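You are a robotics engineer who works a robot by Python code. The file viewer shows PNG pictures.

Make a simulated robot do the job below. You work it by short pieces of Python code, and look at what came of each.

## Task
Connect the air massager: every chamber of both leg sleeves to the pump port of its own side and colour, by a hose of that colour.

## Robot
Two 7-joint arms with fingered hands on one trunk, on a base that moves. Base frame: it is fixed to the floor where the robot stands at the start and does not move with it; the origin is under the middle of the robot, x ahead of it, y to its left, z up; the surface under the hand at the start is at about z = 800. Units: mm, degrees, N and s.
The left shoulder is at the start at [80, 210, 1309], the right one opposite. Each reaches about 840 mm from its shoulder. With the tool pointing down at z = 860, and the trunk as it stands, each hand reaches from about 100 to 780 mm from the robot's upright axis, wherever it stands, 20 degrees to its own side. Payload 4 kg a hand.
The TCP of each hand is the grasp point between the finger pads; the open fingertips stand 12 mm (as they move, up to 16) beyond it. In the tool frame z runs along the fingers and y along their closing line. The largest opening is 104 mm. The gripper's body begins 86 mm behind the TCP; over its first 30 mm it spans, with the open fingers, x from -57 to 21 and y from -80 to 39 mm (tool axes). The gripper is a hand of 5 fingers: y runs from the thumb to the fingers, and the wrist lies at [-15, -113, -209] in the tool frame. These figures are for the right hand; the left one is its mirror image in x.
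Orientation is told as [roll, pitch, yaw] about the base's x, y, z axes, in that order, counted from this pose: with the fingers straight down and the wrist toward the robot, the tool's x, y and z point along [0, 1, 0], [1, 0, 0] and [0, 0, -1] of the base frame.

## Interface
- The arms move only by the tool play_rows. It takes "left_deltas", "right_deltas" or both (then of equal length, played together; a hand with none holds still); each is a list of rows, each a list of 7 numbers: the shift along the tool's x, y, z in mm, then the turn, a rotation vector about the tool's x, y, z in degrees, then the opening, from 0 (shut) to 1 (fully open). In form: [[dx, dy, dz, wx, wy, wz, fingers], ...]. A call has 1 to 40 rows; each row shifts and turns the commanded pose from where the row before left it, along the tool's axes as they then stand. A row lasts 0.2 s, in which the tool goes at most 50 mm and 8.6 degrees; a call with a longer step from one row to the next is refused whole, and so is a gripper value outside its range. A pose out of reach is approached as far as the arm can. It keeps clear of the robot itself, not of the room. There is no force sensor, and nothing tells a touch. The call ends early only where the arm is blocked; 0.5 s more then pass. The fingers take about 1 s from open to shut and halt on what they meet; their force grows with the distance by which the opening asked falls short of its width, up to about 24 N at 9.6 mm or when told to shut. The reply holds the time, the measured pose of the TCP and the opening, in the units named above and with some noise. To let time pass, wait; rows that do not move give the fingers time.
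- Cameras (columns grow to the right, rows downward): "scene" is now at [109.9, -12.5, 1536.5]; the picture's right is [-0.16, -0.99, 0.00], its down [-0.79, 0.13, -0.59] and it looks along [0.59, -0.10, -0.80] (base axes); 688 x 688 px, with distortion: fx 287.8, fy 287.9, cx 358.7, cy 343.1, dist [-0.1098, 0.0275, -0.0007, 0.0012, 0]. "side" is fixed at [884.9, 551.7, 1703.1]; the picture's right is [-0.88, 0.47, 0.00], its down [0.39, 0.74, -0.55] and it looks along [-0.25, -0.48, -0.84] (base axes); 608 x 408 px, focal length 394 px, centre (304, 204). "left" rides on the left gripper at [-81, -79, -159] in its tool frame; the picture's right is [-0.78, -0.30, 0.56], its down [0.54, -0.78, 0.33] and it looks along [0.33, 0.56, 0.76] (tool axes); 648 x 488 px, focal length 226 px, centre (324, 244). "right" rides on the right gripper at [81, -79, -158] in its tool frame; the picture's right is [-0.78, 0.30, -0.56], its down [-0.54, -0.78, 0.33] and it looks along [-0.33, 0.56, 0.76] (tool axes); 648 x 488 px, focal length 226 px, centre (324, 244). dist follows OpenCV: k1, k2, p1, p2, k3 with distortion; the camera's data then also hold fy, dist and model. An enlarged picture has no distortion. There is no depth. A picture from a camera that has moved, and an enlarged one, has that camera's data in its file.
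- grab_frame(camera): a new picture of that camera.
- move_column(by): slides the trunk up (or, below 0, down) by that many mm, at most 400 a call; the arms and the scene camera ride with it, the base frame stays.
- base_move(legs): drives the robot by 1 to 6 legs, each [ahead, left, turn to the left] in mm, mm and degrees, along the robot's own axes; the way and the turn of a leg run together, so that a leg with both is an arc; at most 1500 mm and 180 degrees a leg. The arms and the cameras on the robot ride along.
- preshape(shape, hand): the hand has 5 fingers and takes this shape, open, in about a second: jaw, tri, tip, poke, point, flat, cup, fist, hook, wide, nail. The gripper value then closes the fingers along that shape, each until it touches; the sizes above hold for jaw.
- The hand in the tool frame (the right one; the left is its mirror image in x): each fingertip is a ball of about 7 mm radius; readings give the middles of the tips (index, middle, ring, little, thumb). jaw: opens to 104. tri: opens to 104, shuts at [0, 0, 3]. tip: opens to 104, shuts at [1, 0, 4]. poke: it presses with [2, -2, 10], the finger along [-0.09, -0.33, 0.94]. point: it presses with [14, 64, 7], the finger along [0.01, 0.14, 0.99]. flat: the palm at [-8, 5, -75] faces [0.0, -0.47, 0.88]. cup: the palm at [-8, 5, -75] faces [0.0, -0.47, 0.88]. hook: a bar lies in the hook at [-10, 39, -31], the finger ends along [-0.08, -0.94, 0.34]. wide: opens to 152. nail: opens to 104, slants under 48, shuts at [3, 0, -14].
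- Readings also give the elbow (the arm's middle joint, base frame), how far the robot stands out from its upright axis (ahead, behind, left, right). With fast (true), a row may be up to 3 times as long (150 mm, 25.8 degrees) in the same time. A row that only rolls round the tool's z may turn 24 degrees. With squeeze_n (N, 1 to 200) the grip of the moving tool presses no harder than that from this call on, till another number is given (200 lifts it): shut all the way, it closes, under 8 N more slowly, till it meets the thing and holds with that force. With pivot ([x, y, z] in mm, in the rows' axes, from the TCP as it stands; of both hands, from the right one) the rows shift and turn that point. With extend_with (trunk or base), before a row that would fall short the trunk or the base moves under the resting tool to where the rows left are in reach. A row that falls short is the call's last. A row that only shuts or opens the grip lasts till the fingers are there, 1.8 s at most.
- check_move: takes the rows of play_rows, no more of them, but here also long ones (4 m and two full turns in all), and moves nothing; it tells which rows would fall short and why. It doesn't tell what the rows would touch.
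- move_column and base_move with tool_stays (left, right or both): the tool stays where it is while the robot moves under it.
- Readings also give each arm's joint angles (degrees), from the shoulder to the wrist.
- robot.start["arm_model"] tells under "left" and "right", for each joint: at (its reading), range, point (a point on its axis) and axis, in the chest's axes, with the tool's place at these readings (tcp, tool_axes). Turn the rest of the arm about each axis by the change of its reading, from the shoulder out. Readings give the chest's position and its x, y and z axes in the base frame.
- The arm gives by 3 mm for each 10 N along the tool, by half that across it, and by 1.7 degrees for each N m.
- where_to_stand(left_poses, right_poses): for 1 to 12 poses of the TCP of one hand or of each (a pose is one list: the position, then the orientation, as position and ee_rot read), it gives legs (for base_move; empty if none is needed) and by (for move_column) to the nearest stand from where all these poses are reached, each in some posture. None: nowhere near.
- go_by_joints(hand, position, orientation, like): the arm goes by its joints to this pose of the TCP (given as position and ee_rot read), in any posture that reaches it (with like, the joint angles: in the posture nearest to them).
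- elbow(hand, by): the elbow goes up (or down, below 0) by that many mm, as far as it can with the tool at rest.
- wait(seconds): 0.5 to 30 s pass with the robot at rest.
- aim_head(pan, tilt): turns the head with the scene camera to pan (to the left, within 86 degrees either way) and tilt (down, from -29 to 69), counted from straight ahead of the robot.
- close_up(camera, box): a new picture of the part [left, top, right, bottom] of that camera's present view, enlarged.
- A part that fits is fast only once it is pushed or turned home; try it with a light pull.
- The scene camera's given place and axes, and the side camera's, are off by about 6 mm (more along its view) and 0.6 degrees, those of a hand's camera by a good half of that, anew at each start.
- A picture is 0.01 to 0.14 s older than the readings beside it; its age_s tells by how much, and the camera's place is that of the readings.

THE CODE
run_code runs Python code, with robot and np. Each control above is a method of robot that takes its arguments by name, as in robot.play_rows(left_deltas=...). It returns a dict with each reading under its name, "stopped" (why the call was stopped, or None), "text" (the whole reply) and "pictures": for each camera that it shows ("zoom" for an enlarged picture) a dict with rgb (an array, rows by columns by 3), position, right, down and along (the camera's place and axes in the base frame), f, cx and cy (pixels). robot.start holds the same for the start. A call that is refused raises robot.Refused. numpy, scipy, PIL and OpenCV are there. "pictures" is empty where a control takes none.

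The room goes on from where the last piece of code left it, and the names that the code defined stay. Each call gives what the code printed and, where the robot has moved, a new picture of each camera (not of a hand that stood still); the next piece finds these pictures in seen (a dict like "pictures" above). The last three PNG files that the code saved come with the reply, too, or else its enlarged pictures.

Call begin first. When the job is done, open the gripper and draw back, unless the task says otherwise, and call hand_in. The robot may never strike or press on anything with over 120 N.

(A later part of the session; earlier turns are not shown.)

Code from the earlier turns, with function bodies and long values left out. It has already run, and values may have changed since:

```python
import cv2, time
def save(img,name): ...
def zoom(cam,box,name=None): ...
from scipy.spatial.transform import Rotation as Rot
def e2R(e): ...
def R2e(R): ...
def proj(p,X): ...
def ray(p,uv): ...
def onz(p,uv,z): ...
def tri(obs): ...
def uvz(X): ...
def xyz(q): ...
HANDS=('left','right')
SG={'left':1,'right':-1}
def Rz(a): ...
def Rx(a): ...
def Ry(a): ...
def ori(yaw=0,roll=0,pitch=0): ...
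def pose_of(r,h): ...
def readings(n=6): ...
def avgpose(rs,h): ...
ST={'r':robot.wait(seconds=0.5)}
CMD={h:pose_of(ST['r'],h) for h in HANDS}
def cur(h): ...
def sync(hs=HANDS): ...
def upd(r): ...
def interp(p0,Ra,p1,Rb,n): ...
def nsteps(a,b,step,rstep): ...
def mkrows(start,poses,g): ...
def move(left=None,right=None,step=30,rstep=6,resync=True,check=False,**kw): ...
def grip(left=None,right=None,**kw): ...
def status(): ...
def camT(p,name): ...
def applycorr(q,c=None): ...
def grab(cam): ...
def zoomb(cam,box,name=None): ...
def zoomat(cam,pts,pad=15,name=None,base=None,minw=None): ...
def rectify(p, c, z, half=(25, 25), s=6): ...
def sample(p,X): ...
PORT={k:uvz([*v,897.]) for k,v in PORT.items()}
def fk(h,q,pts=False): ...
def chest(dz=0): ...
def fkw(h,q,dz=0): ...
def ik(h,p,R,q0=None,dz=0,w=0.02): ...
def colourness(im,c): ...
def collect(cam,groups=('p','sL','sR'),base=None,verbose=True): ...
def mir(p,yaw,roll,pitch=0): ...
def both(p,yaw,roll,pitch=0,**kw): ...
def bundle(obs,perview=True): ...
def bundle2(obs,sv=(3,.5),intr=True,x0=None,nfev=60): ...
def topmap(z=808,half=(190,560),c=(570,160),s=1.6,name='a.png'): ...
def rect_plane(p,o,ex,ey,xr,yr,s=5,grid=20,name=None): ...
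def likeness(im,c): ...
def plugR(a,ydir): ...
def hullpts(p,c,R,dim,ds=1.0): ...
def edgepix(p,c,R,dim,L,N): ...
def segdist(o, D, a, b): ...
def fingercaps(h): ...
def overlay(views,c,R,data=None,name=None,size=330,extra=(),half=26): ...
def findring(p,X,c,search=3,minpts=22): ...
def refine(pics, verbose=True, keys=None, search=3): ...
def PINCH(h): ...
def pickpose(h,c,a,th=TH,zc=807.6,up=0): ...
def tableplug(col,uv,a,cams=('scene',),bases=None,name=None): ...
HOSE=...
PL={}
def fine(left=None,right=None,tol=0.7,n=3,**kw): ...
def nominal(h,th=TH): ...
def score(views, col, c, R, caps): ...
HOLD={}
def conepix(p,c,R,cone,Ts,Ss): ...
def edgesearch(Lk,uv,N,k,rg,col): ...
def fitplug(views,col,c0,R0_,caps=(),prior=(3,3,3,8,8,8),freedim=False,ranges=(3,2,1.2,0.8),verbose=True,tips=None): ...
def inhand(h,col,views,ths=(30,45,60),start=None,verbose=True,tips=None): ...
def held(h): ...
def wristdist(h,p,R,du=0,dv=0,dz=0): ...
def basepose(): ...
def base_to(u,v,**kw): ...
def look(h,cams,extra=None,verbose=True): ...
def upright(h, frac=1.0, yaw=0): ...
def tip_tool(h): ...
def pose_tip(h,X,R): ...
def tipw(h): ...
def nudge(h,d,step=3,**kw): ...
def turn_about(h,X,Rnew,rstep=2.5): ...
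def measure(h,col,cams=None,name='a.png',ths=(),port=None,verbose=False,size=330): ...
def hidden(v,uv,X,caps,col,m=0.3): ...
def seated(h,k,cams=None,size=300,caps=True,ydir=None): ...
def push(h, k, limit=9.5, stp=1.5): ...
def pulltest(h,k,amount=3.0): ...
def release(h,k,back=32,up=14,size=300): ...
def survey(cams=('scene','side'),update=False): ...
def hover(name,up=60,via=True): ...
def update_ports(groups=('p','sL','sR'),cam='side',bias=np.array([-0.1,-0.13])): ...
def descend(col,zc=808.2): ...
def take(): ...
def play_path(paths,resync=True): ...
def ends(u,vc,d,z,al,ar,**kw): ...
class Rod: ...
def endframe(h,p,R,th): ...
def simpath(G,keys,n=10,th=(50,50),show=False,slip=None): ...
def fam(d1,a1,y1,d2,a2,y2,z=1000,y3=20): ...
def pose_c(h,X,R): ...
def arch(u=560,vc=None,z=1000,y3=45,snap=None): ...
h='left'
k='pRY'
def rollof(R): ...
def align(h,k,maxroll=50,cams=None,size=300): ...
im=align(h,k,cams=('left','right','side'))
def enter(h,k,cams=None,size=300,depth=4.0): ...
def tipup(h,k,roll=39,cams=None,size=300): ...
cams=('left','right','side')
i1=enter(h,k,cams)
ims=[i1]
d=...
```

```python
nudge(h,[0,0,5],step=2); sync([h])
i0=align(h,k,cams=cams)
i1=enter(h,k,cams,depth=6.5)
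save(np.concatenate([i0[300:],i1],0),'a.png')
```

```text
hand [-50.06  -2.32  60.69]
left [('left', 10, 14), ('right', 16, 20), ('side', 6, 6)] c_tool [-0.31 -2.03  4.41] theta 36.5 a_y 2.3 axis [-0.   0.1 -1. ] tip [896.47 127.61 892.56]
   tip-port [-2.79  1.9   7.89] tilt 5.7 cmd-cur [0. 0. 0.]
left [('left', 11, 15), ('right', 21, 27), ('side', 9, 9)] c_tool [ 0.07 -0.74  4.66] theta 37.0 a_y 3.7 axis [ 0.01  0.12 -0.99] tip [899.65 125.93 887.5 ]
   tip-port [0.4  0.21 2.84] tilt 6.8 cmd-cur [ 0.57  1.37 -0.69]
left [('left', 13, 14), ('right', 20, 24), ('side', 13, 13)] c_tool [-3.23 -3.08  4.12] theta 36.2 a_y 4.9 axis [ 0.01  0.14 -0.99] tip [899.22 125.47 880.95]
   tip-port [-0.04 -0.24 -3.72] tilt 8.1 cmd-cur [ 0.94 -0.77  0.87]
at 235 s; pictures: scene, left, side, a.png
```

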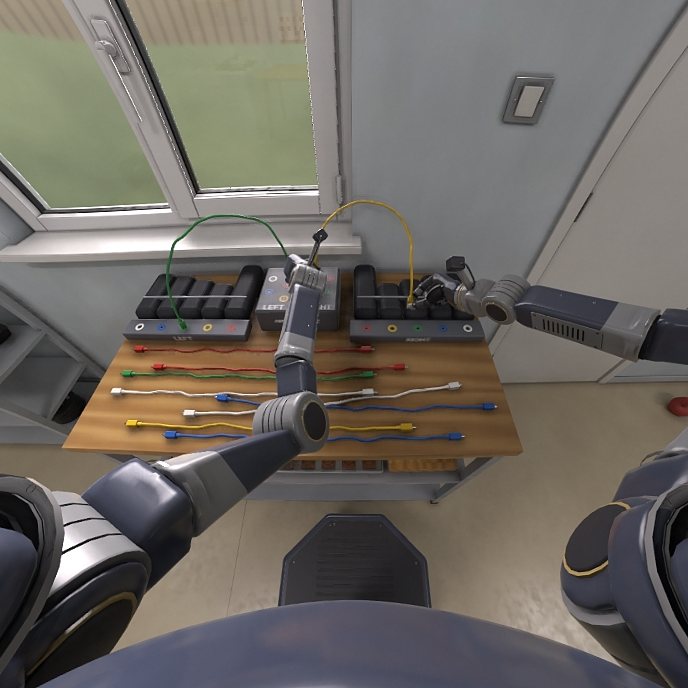

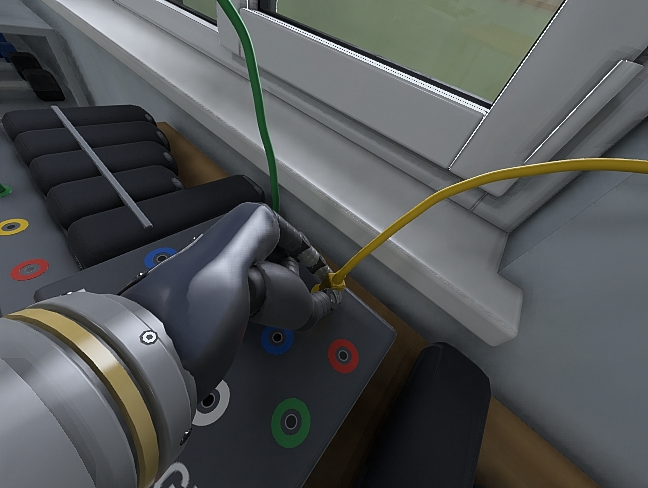

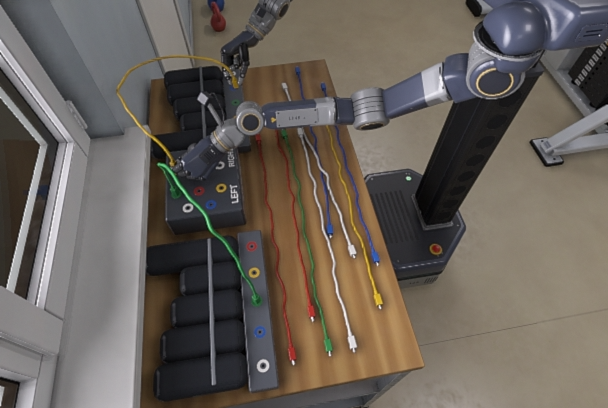

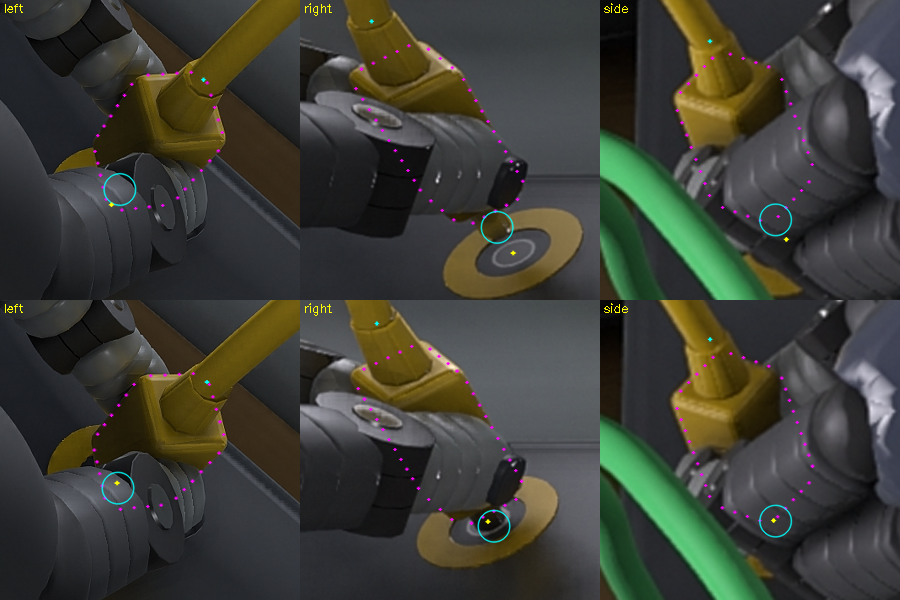

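```python
def centre(h,k,cams=None,dz=-1.5,gain=0.9,size=300):
    c,R=held(h); off=tipw(h)-c; off[2]=0
    nudge(h,off*gain+[0,0,dz],step=1.2)
    return measure(h,k[2],port=k,cams=cams,size=size)
i1=centre(h,k,cams); i2=centre(h,k,cams); print(ST['r'][h+'_fingertips'])
save(np.concatenate([i1,i2],0),'a.png')
```

```text
left [('left', 19, 19), ('right', 23, 27), ('side', 10, 10)] c_tool [-3.36 -1.72  4.47] theta 36.7 a_y -3.3 axis [-0.05  0.01 -1.  ] tip [899.47 125.31 879.8 ]
   tip-port [ 0.21 -0.4  -4.87] tilt 3.0 cmd-cur [0.46 0.32 0.27]
left [('left', 15, 16), ('right', 23, 28), ('side', 8, 8)] c_tool [-2.24  0.15  4.45] theta 39.4 a_y -2.6 axis [-0. -0. -1.] tip [899.76 125.83 879.71]
   tip-port [ 0.51  0.11 -4.95] tilt 0.1 cmd-cur [ 0.58  1.76 -1.93]
[[-0.8, 10.6, 2.4], [7.6, -2.3, -58.8], [24.6, -4.0, -65.5], [37.1, -5.8, -69.9], [-1.6, -9.0, 1.8]]
at 238 s; pictures: scene, left, side, a.png
```

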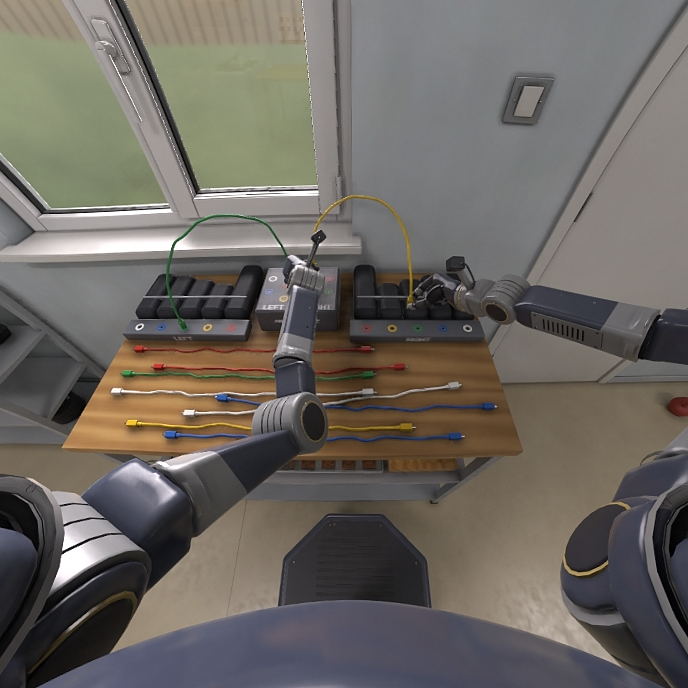

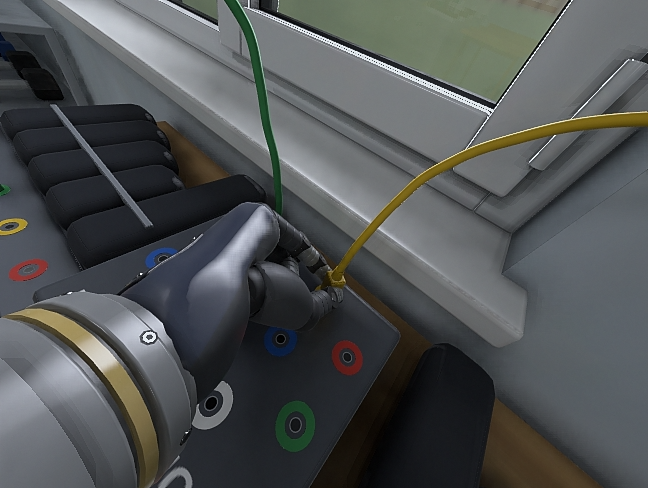

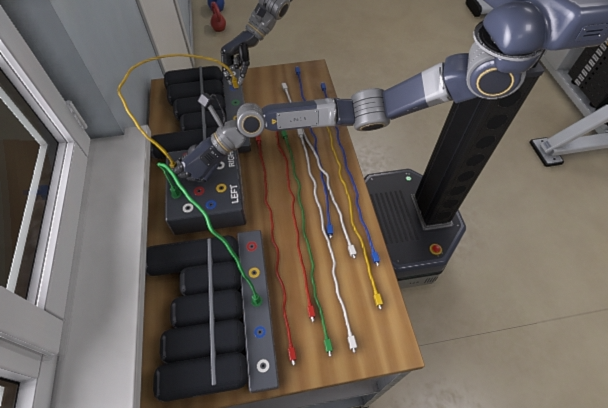

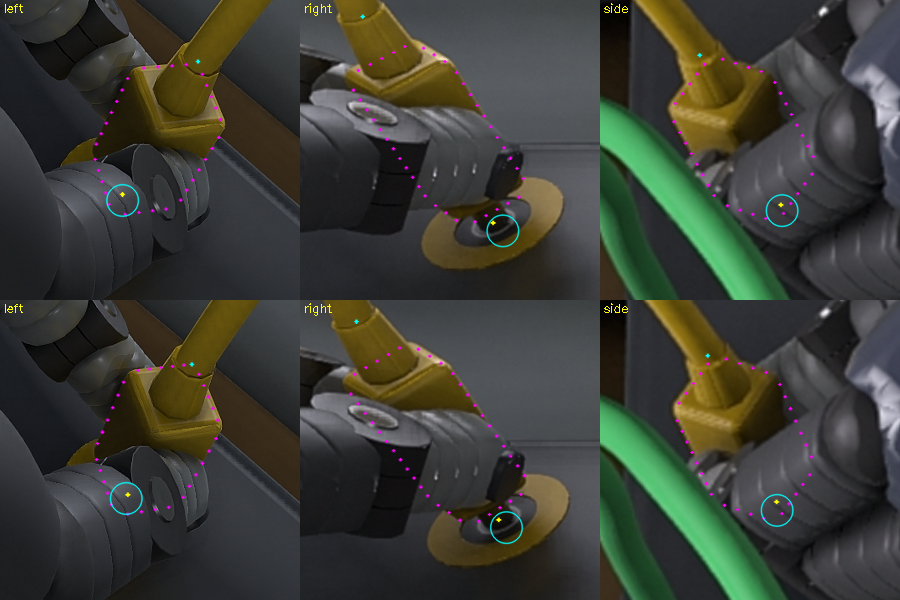

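```python
ims=[tipup(h,k,roll=40,cams=cams)]; d=tipw(h)-PORT[k]
if d[2]<-4 and np.linalg.norm(d[:2])<1.6:
    c,R=held(h); off=tipw(h)-c; off[2]=0; nudge(h,off*.7,step=1)
    push(h,k); ims.append(seated(h,k,cams=cams))
save(np.concatenate(ims,0),'a.png')
```

```text
left [('left', 10, 12), ('right', 20, 24), ('side', 5, 5)] c_tool [-4.41 -2.21  5.07] theta 45.7 a_y -2.0 axis [-0.05  0.04 -1.  ] tip [899.98 125.85 878.97]
   tip-port [ 0.72  0.13 -5.7 ] tilt 3.8 cmd-cur [-0.24 -0.45 -0.27]
need 4.4 e0 -0.4 [(0.1, -1.8), (0.3, -3.1), (-0.5, -5.4), (-0.1, -6.5), (0.5, -7.4), (1.0, -8.4), (4.4, -6.5), (4.6, -7.8), (4.7, -9.2), (4.8, -10.6)]
pRY [('left', 5, 8), ('right', 18, 19), ('side', 5, 5)] tip-port [  1.26   0.57 -11.16] tilt 2.8 cur z 898.3 cmd-cur [ -0.83   2.27 -10.57]
at 245 s; pictures: scene, left, side, a.png
```

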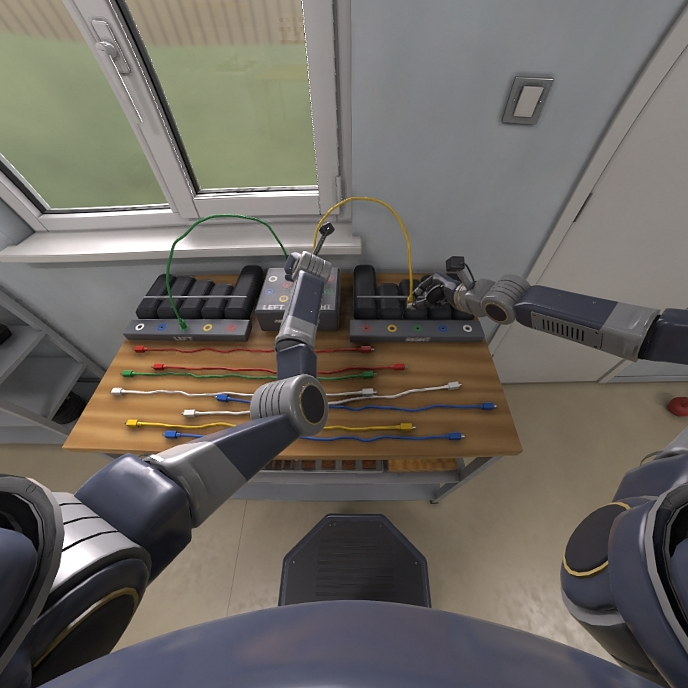

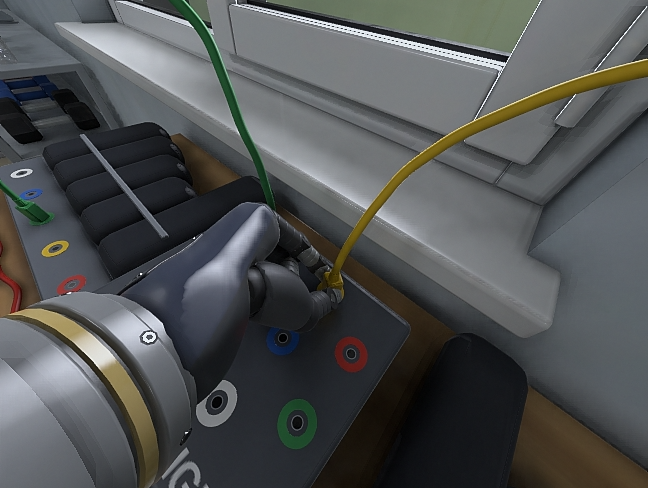

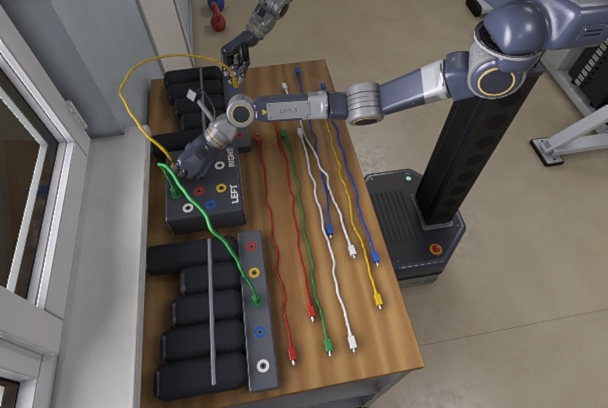

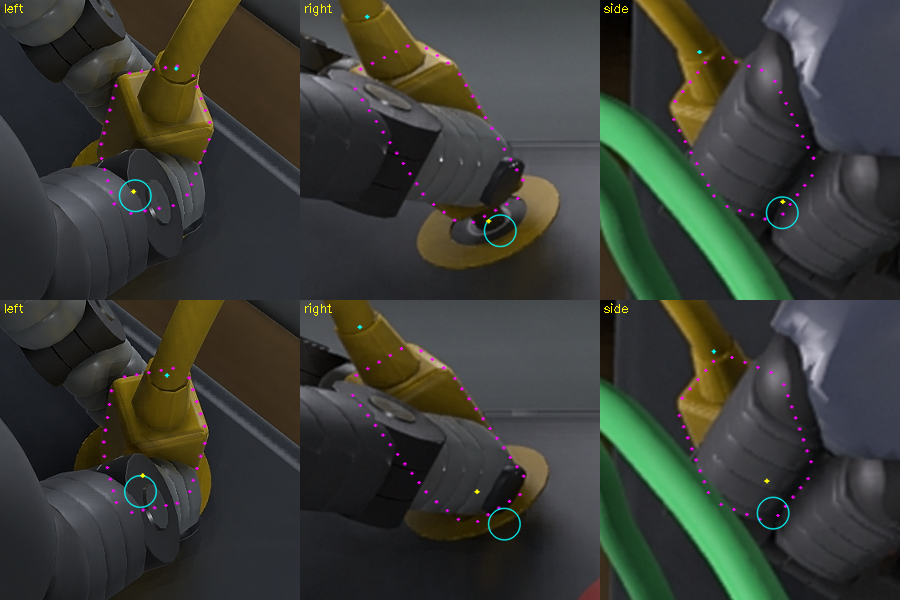

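```python
pulltest(h,k); im=release(h,k)
p,Rt=cur(h); move(left=(p+[-60,0,45],Rt),step=15)
move(left=((700,170,965),ori(25,-42)),step=20); move(left=((660,170,900),ori(0,-45)),step=20)
upd(robot.elbow(hand='right',by=-220)); sync(); status()
h='right';k='sRY'; update_ports(('sR',))
move(right=(PORT[k]+[0,0,65],ori(-45,45)),step=12,rstep=4)
i1=measure(h,'Y',port=k,ths=(25,40),size=225); save(np.concatenate([im,i1],0),'a.png')
```

```text
pull: hand rose 1.9 cmd-cur [-0.45  0.28  2.6 ]
pRY [('right', 27, 28), ('scene', 0, 0), ('side', 15, 15)] tip-port [  0.41   0.46 -10.69] tilt 1.8 cur z 915.2 cmd-cur [0. 0. 0.]
off target left [-3.34  0.77 -0.2 ] 0.0
[]
off target left [5.53 0.88 1.3 ] 0.4
[]
off target left [-0.73 -1.74 -2.5 ] 0.6
[]
left [659.49 167.91 897.8 ] rpy [-45.5   0.1   0.3] w 24.5 q [-16.4, 31.9, 49.0, 87.4, 29.7, -91.3, -9.8] elbow [321.38 156.15 926.5 ]
right [ 718.68 -128.82  938.8 ] rpy [42.1  0.  -9.8] w 10.4 q [46.3, 49.2, -63.5, 86.0, 54.2, -53.9, 45.4] elbow [ 323.68 -378.08  986.  ]
chest [ 105.92    1.5  1187.4 ] t 258.7
sR 3 shift [-0.   -0.02 -0.  ] res 0.01
right [('right', 6, 8), ('left', 32, 34), ('scene', 8, 9), ('side', 14, 14)] c_tool [-1.21  2.05  4.63] theta 44.3 a_y -1.7 axis [-0.04  0.01 -1.  ] tip [734.86 -95.98 868.07]
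   tip-port [ 3.47 -0.12 38.81] tilt 2.1 cmd-cur [0. 0. 0.]
at 262 s; pictures: scene, right, left, side, a.png
```

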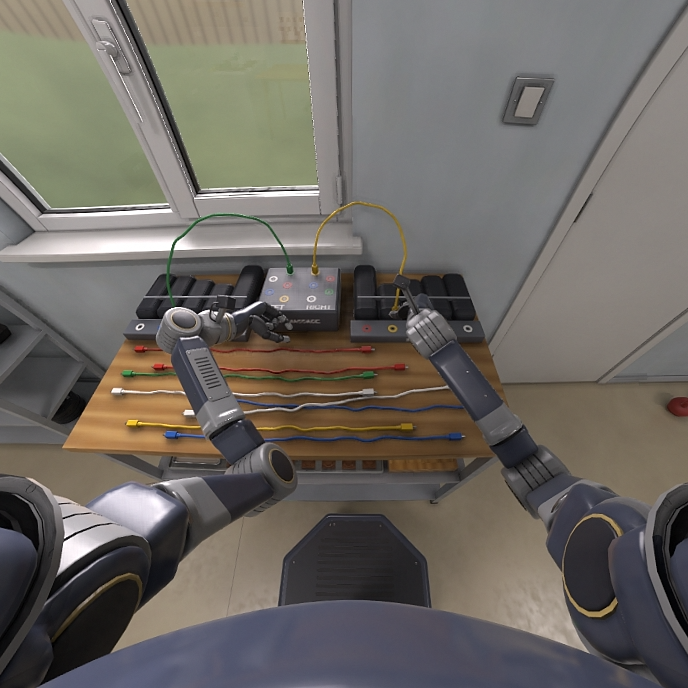

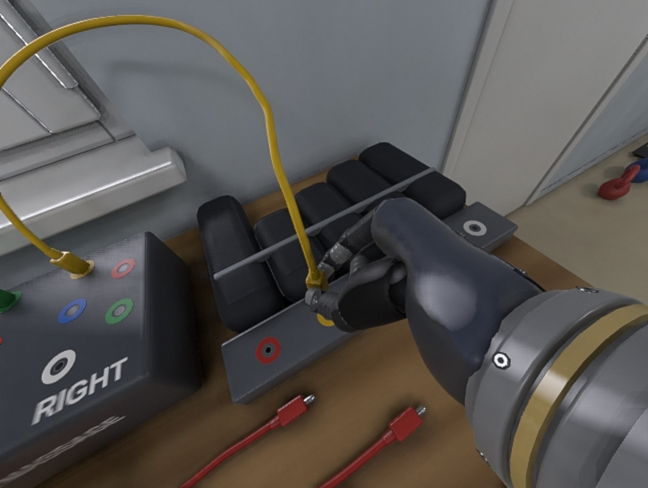

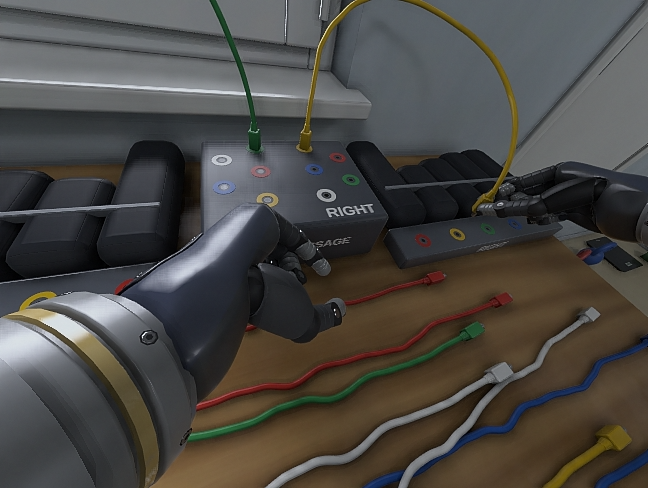

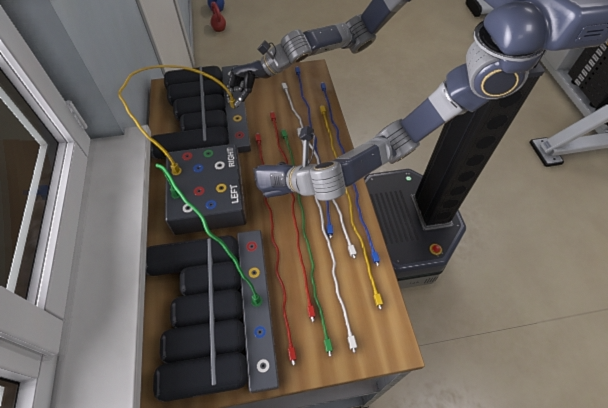

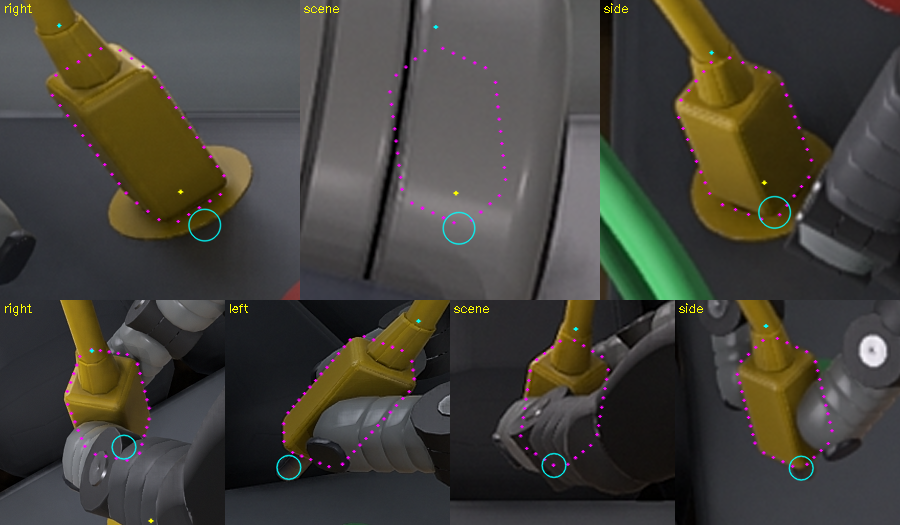

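```python
def plug_in(h,k,cams=None,size=260,maxroll=50,skip_align=False):
    cams=cams or (h,'left' if h=='right' else 'right','scene','side'); ims=[]
    def fin(ok):
        w=max(i.shape[1] for i in ims); save(np.concatenate([np.pad(i,((0,0),(0,w-i.shape[1]),(0,0))) for i in ims[-4:]],0),'a.png'); return ok
    if not skip_align:
        ims.append(align(h,k,maxroll,cams,size)[size:]); d=tipw(h)-PORT[k]
        if np.linalg.norm(d[:2])>1.5: print('not aligned'); return fin(False)
        im=enter(h,k,cams,size,depth=6.0)
    else: im=measure(h,k[2],port=k,cams=cams,size=size)
    for i in range(3):
        d=tipw(h)-PORT[k]; tilt=np.degrees(np.arccos(-held(h)[1][2,0]))
        if d[2]>-2 or np.linalg.norm(d[:2])>2.2: ims.append(im); print('not in the hole'); return fin(False)
        if d[2]<-4.5 and tilt<4.5: break
        e=(CMD[h][0]-cur(h)[0])[2]
        im=centre(h,k,cams,dz=-1.5 if e>-3 else 0,size=size)
    ims.append(im); d=tipw(h)-PORT[k]
    if d[2]>-4: print('not at the detent'); return fin(False)
    if rollof(CMD[h][1])>43:
        ims.append(tipup(h,k,roll=40,cams=cams,size=size)); d=tipw(h)-PORT[k]
        if d[2]>-4 or np.linalg.norm(d[:2])>1.8: print('lost it'); return fin(False)
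    c,R=held(h); off=tipw(h)-c; off[2]=0
    if np.linalg.norm(off)>.8: nudge(h,off*.7,step=1)
    push(h,k); ims.append(seated(h,k,cams=cams,size=size))
    return fin((tipw(h)-PORT[k])[2]<-9)
ok=plug_in(h,k); print(ok)
```

```text
hand [ 45.66  -1.75 -44.92]
right [('right', 6, 11), ('left', 39, 41), ('scene', 8, 10), ('side', 8, 8)] c_tool [-2.26  1.29  5.15] theta 43.4 a_y -0.8 axis [ 0.   -0.02 -1.  ] tip [730.96 -96.07 837.54]
   tip-port [-0.43 -0.22  8.28] tilt 1.0 cmd-cur [0. 0. 0.]
right [('right', 4, 10), ('left', 34, 34), ('scene', 11, 12), ('side', 11, 11)] c_tool [-1.95  2.69  5.09] theta 42.8 a_y -5.1 axis [-0.06  0.03 -1.  ] tip [729.79 -96.07 831.79]
   tip-port [-1.6  -0.21  2.54] tilt 3.6 cmd-cur [1.31 0.4  0.32]
right [('right', 6, 10), ('left', 32, 32), ('scene', 12, 13), ('side', 7, 9)] c_tool [-0.89  2.12  5.25] theta 42.5 a_y -4.5 axis [-0.05  0.02 -1.  ] tip [732.05 -95.61 832.11]
   tip-port [0.66 0.24 2.85] tilt 3.2 cmd-cur [0.93 0.91 0.59]
right [('right', 10, 11), ('left', 26, 27), ('scene', 14, 16), ('side', 10, 11)] c_tool [0.56 1.99 3.17] theta 38.7 a_y -3.8 axis [-0.09 -0.04 -1.  ] tip [731.28 -96.55 824.48]
   tip-port [-0.11 -0.69 -4.78] tilt 5.7 cmd-cur [-0.08  0.14 -1.77]
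right [('right', 7, 10), ('left', 20, 21), ('scene', 12, 13), ('side', 13, 14)] c_tool [0.04 2.22 4.17] theta 41.7 a_y -3.4 axis [-0.04 -0.01 -1.  ] tip [731.86 -97.57 823.85]
   tip-port [ 0.46 -1.71 -5.41] tilt 2.4 cmd-cur [-0.97  1.17 -3.77]
right [('right', 6, 9), ('left', 21, 23), ('scene', 10, 10), ('side', 15, 15)] c_tool [0.21 2.06 3.69] theta 47.0 a_y -1.9 axis [-0.03 -0.03 -1.  ] tip [731.91 -97.91 823.32]
   tip-port [ 0.52 -2.06 -5.93] tilt 2.6 cmd-cur [-1.68  0.78 -2.77]
lost it
False
at 273 s; pictures: scene, right, side, a.png
```

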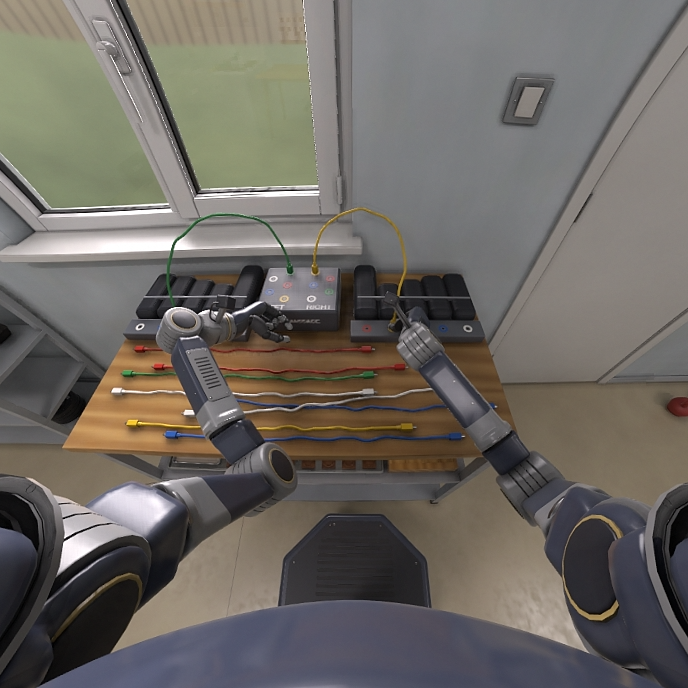

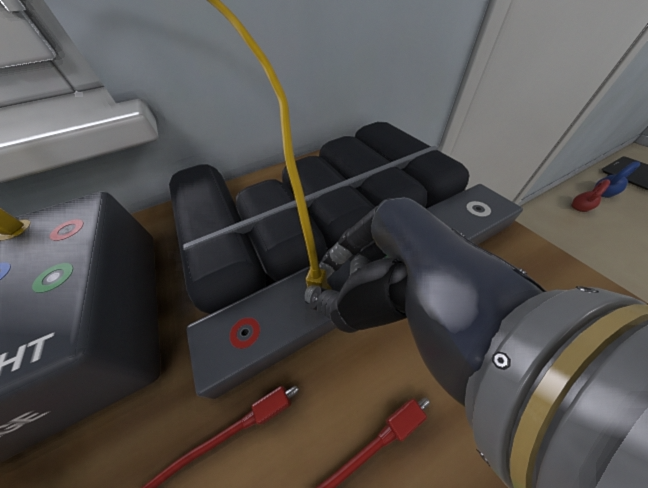

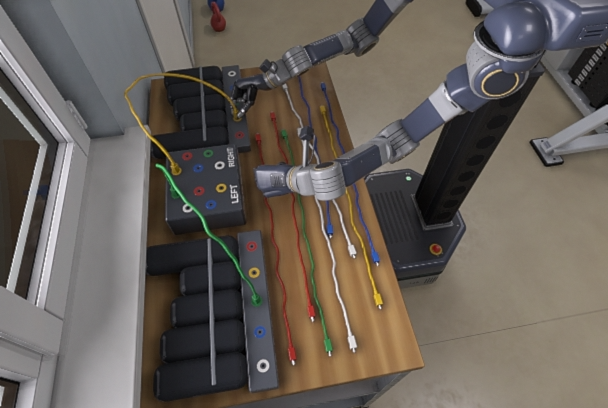

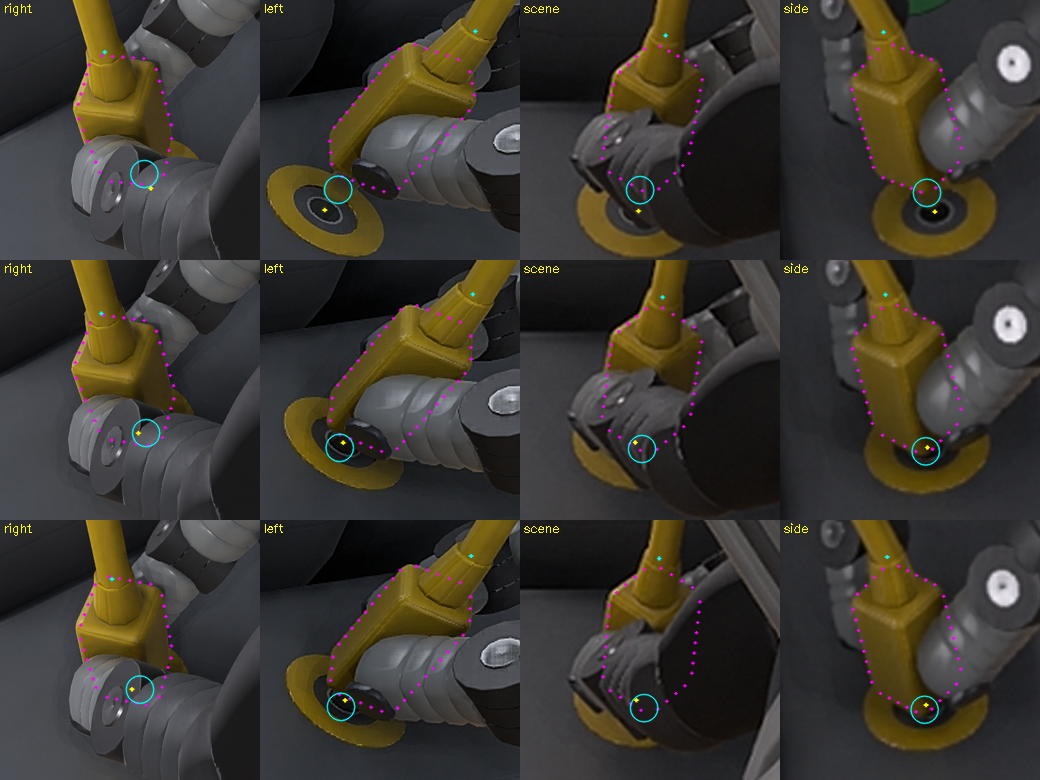

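```python
update_ports(('sR',))
push(h,k); i1=seated(h,k)
if (tipw(h)-PORT[k])[2]<-9:
    pulltest(h,k); i2=release(h,k); save(np.concatenate([i1,i2],0),'a.png')
```

```text
sR 2 shift [-0.02 -0.05 -0.01] res 0.03
need 4.1 e0 -2.8 [(0.1, -4.2), (0.2, -5.6), (0.5, -6.8), (2.4, -6.4), (2.6, -7.7), (2.9, -8.9), (4.4, -8.9), (4.5, -10.3)]
sRY [('left', 21, 21), ('scene', 10, 10), ('side', 8, 9)] tip-port [ -0.35  -1.51 -10.61] tilt 2.7 cur z 844.4 cmd-cur [ -1.09   0.24 -10.27]
pull: hand rose 1.4 cmd-cur [-0.52 -0.61  3.1 ]
sRY [('left', 33, 33), ('scene', 10, 11), ('side', 17, 18)] tip-port [  0.18  -0.94 -10.61] tilt 2.0 cur z 860.5 cmd-cur [0. 0. 0.]
at 283 s; pictures: scene, right, side, a.png
```

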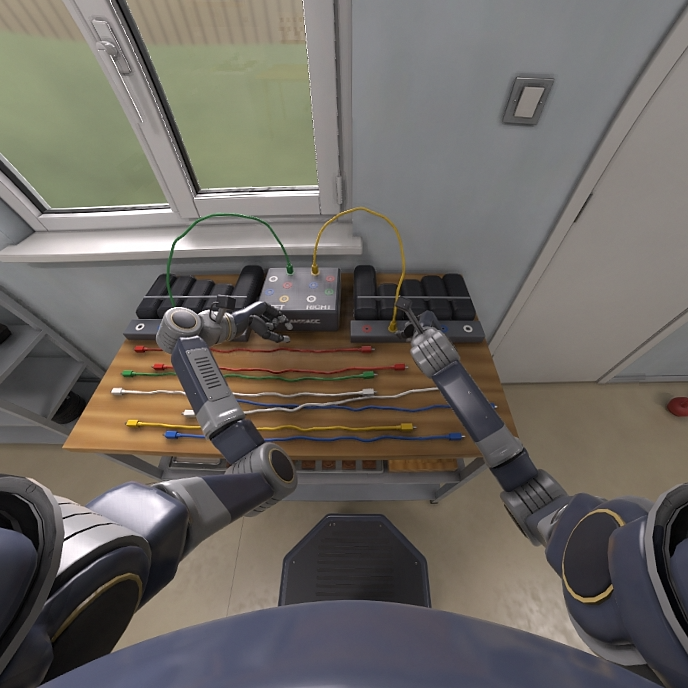

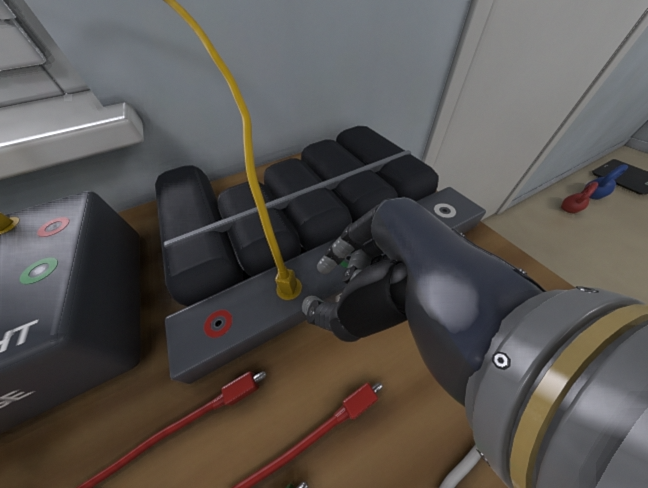

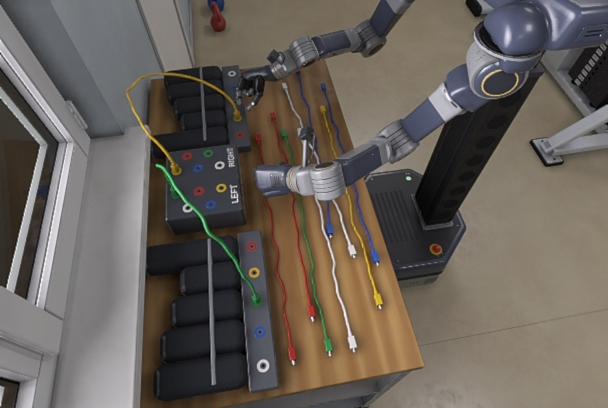

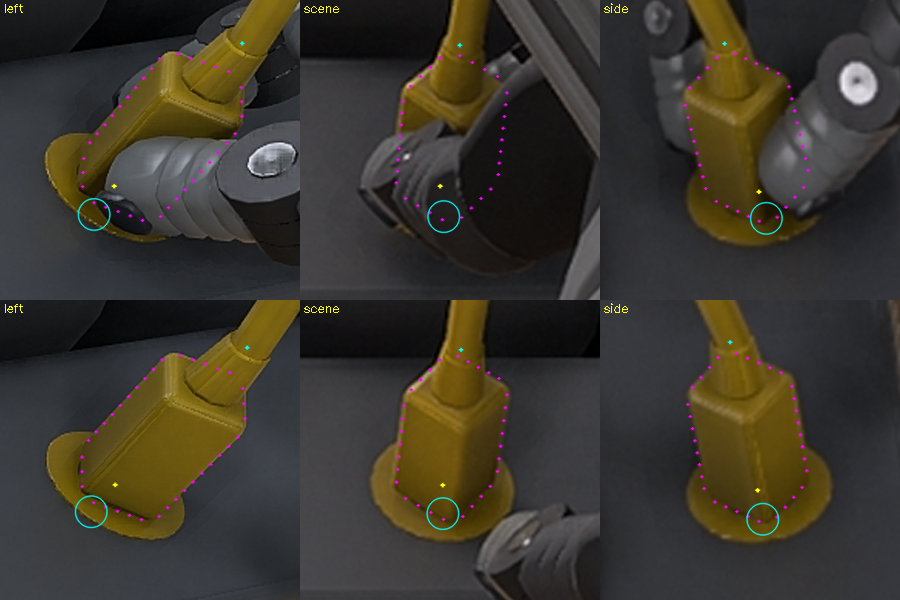

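```python
def home(v=None,u=102):
    b=basepose()[1]
    tg={}
    for h in HANDS:
        p,R=cur(h); tg[h]=(np.array([min(p[0],max(p[0]-90,600)),p[1],max(p[2],900)]),R)
    move(**tg,step=20)
    move(**{h:(np.array([585,b+SG[h]*260,950]),ori(0,-SG[h]*10)) for h in HANDS},step=30,rstep=7)
    if v is not None: base_to(u,v)
    for h in HANDS:
        el=uvz(ST['r'][h+'_elbow']); 
        if el[2]>1040: upd(robot.elbow(hand=h,by=float(1000-el[2])))
    sync()
home(90)
def hover(name,up=60,via=True,axes=None):
    col=name[0]; axes=axes or {h:[0,SG[h],0] for h in HANDS}
    tg={h:pickpose(h,uv,axes[h],up=up) for h,uv in zip(HANDS,HOSE[name])}
    grip(left=0.19,right=0.19)
    if via: move(**{h:(np.array([min(tg[h][0][0],600),tg[h][0][1],920]),ori(0,SG[h]*30)) for h in HANDS},step=30,rstep=7)
    move(**tg,step=20); ims=[]
    for h,uv in zip(HANDS,HOSE[name]):
        c,R,vs=tableplug(col,uv,axes[h],cams=(h,)); PL[h]=(c,R); ims.append(overlay(vs,c,R,size=300))
    return np.concatenate(ims,1)
im=hover('WB',axes={'left':[0,1,0],'right':[.2,-1,0]}); save(im,'a.png'); status()
```

```text
off target right [ 1.77  0.67 -3.  ] 0.1
[]
off target right [-2.87 -0.63  0.8 ] 0.3
[]
base [102.3  90.6  -0.2]
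off target left [-0.08 -3.61  3.7 ] 0.2
[]
off target left [-2.47  1.81 -1.49] 0.3
[]
fit W c [483.84 394.45 805.89] axis [-0.03  1.    0.  ] [('left', 10, 11)] 
fit W c [ 566.61 -237.62  807.54] axis [ 0.17 -0.99 -0.  ] [('right', 53, 53)] 
left [472.33 395.09 868.  ] rpy [50.3  0.   0.1] w 19.3 q [-27.5, -14.6, 8.9, 122.1, -50.4, -79.1, -1.6] elbow [ 95.19 341.95 904.4 ]
right [ 563.59 -229.79  868.4 ] rpy [-50.2  -0.1  11.9] w 21.8 q [70.6, 48.3, -110.7, 113.2, -14.8, -85.1, 22.5] elbow [ 238.53 -343.19  992.4 ]
chest [ 101.     87.18 1186.9 ] t 293.5
at 294 s; pictures: scene, right, left, side, a.png
```

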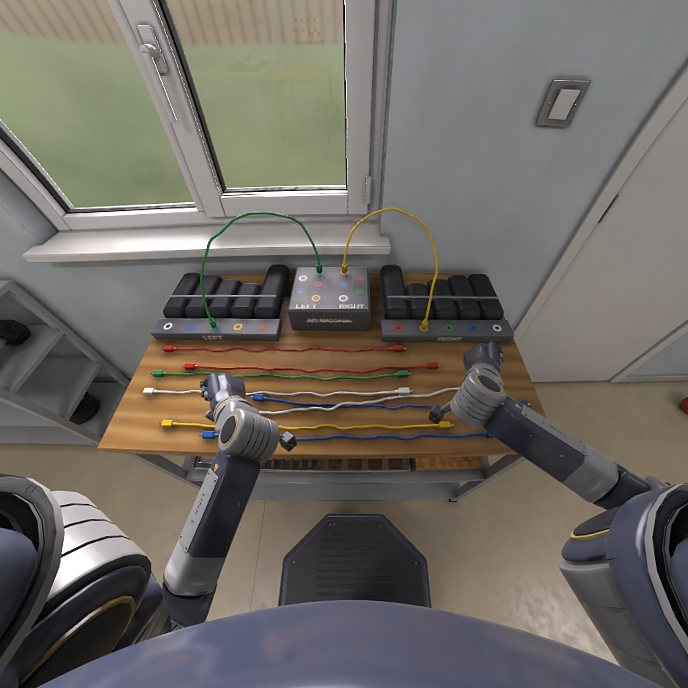

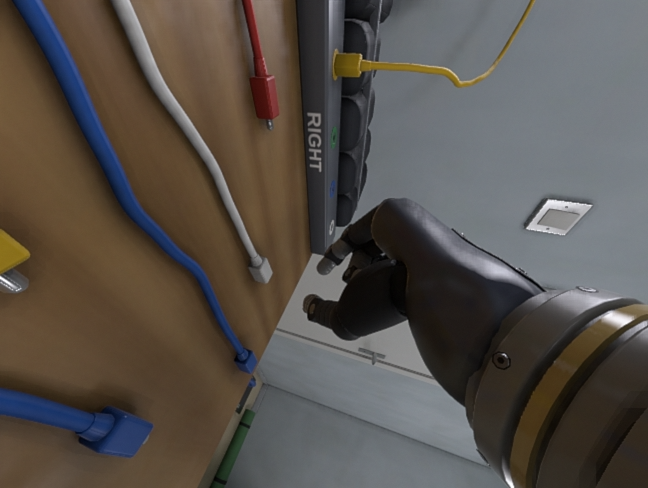

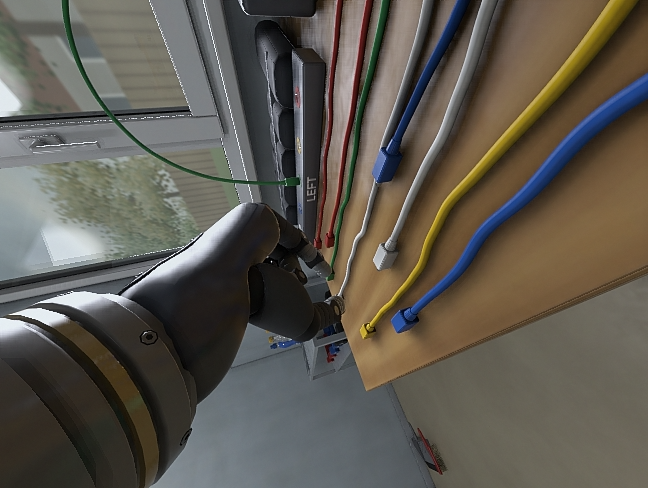

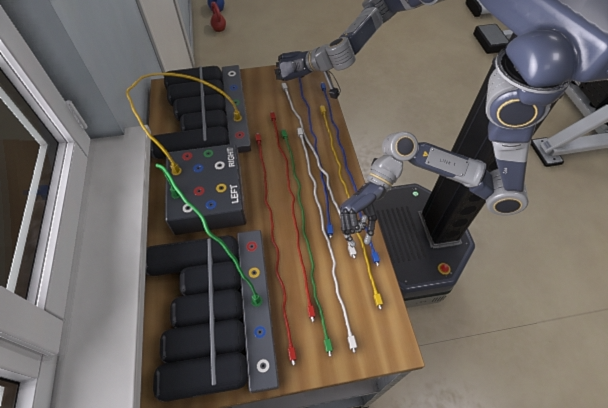

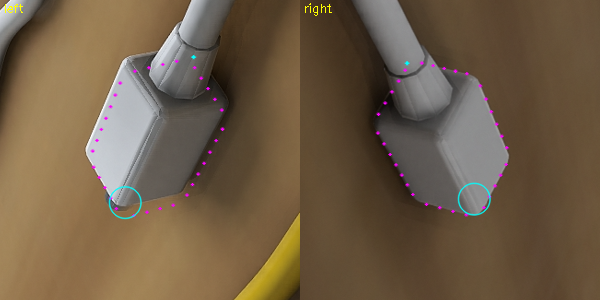

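```python
def tableplug(col,uv,a,cams=('scene',),bases=None,name=None):
    c0=np.array([uv[0],uv[1],806.2]); vs=[zoomat(cm,c0,base=(bases or {}).get(cm)) for cm in cams]; best=None
    for off in [(0,0),(4,0),(-4,0),(0,7),(0,-7),(8,-5),(-8,5),(8,5),(-8,-5),(13,0),(-13,0),(0,14),(0,-14)]:
        c,R,d=fitplug(vs,col,c0+[*off,0],plugR([a[0],a[1],0],[1,0,0]),prior=(4,4,.3,1,1,8),ranges=(4,3,2,1.2,.8),verbose=False); s=sum(x[1] for x in d)
        if best is None or s>best[0]: best=(s,c,R,d)
        if s>=42*len(cams): break
    s,c,R,d=best; print('plug',col,c,R[:,0],d)
    return c,R,vs
c,R,vs=tableplug('W',PL['left'][0],[0,1,0],cams=('left',)); PL['left']=(c,R); i0=overlay(vs,c,R,size=300)
i1=descend('W'); i2=take(); save(cv2.resize(np.concatenate([i1,i2],0),None,fx=.6,fy=.6,interpolation=cv2.INTER_AREA),'a.png')
```

```text
plug W [484.83 391.83 806.67] [-0.08  0.99  0.07] [('left', 57, 57)]
off target left [ 3.7   1.04 -3.29] 0.4
[]
plug W [484.72 391.87 806.16] [-0.07  1.    0.06] [('left', 39, 39)]
plug W [ 567.77 -238.13  807.02] [ 0.17 -0.99 -0.  ] [('right', 43, 43)]
off target left [-1.84 -1.58  2.11] 0.4
[]
{'left': array([ 0.3, -1. , -0.4]), 'right': array([ 0.9,  1. , -0.2])}
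left 2.8 [-5.0, 10.0, 4.7] [1.2, -11.5, 3.3]
right 16.2 [1.5, 12.0, 3.1] [0.3, -11.4, 2.1]
at 300 s; pictures: scene, right, left, side, a.png
```

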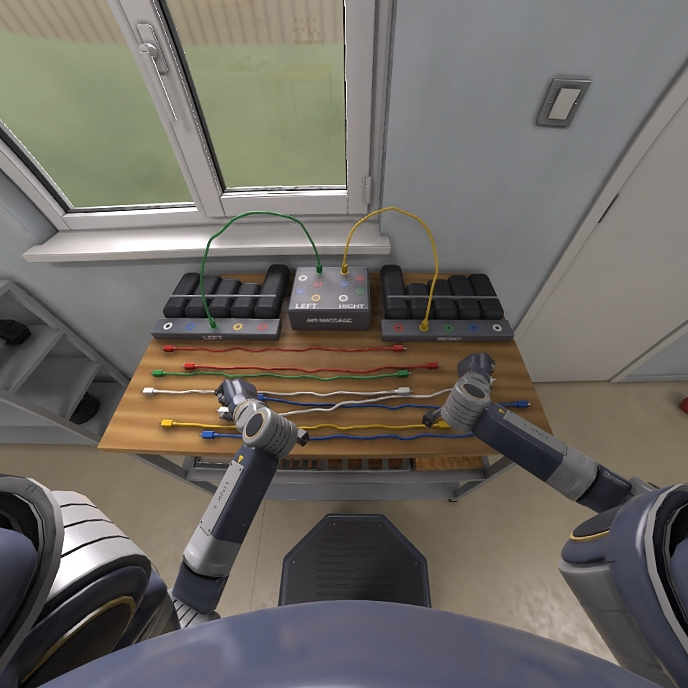

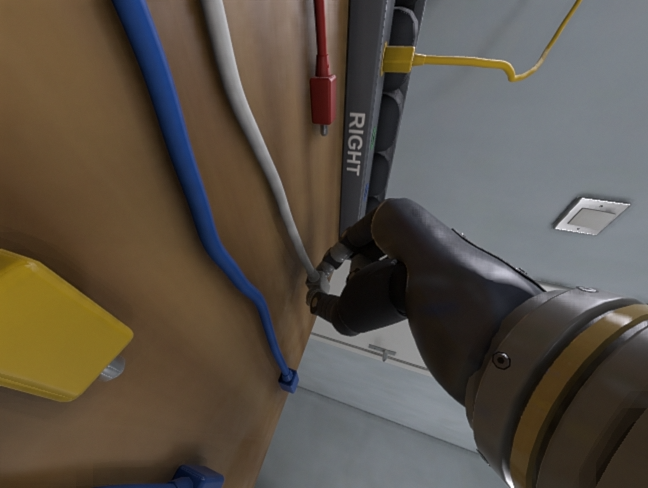

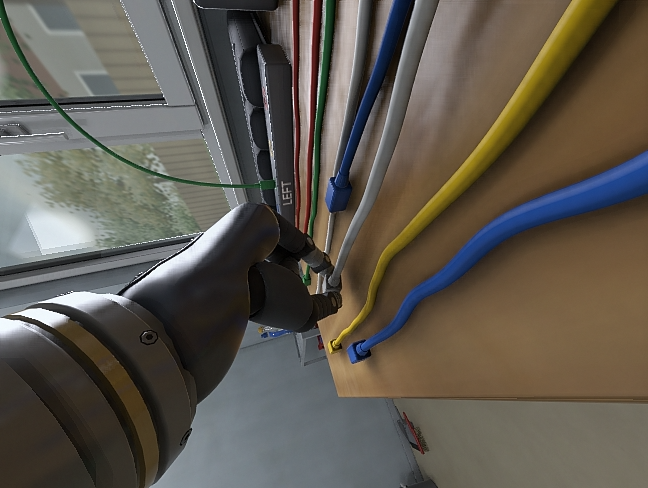

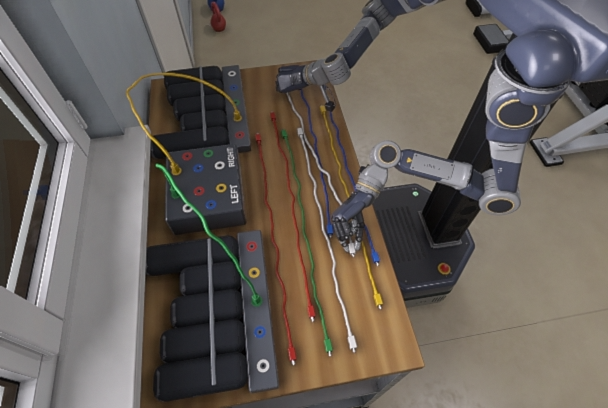

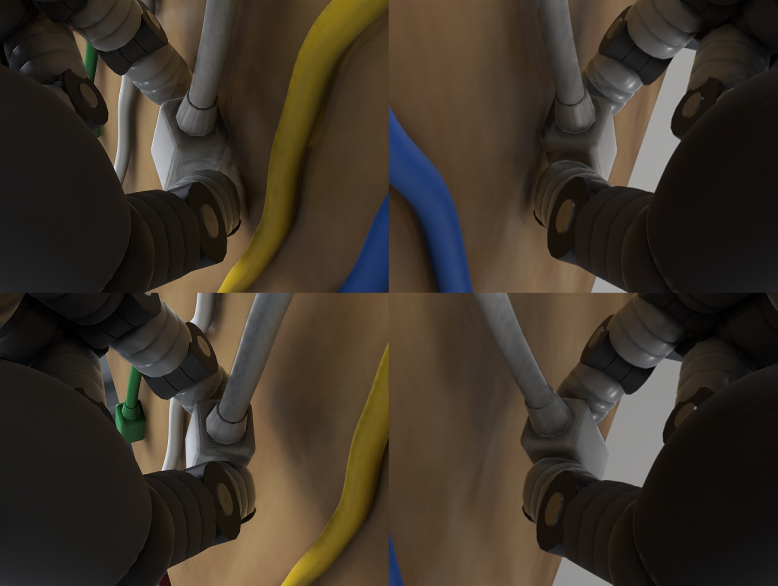

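```python
upd(robot.wait(seconds=0.5)); print(ST['r']['left_width'],ST['r']['left_fingertips'])
vs=look('left',('left','side','scene'),verbose=False); c,R=inhand('left','W',vs,ths=(50,)); overlay(vs,c,R,name='a.png',size=400)
```

```text
1.6 [[-1.0, 10.1, 5.0], [7.6, -1.7, -58.2], [25.0, -4.2, -64.6], [37.2, -6.1, -70.1], [-1.2, -12.8, 4.1]]
left [('left', 9, 11), ('side', 26, 33), ('scene', 35, 35)] c_tool [-1.3  -2.18  6.29] theta 48.2 a_y -4.1 axis [-0.14  0.99  0.04] tip [479.81 413.02 818.13]
at 301 s; pictures: scene, side, a.png
```

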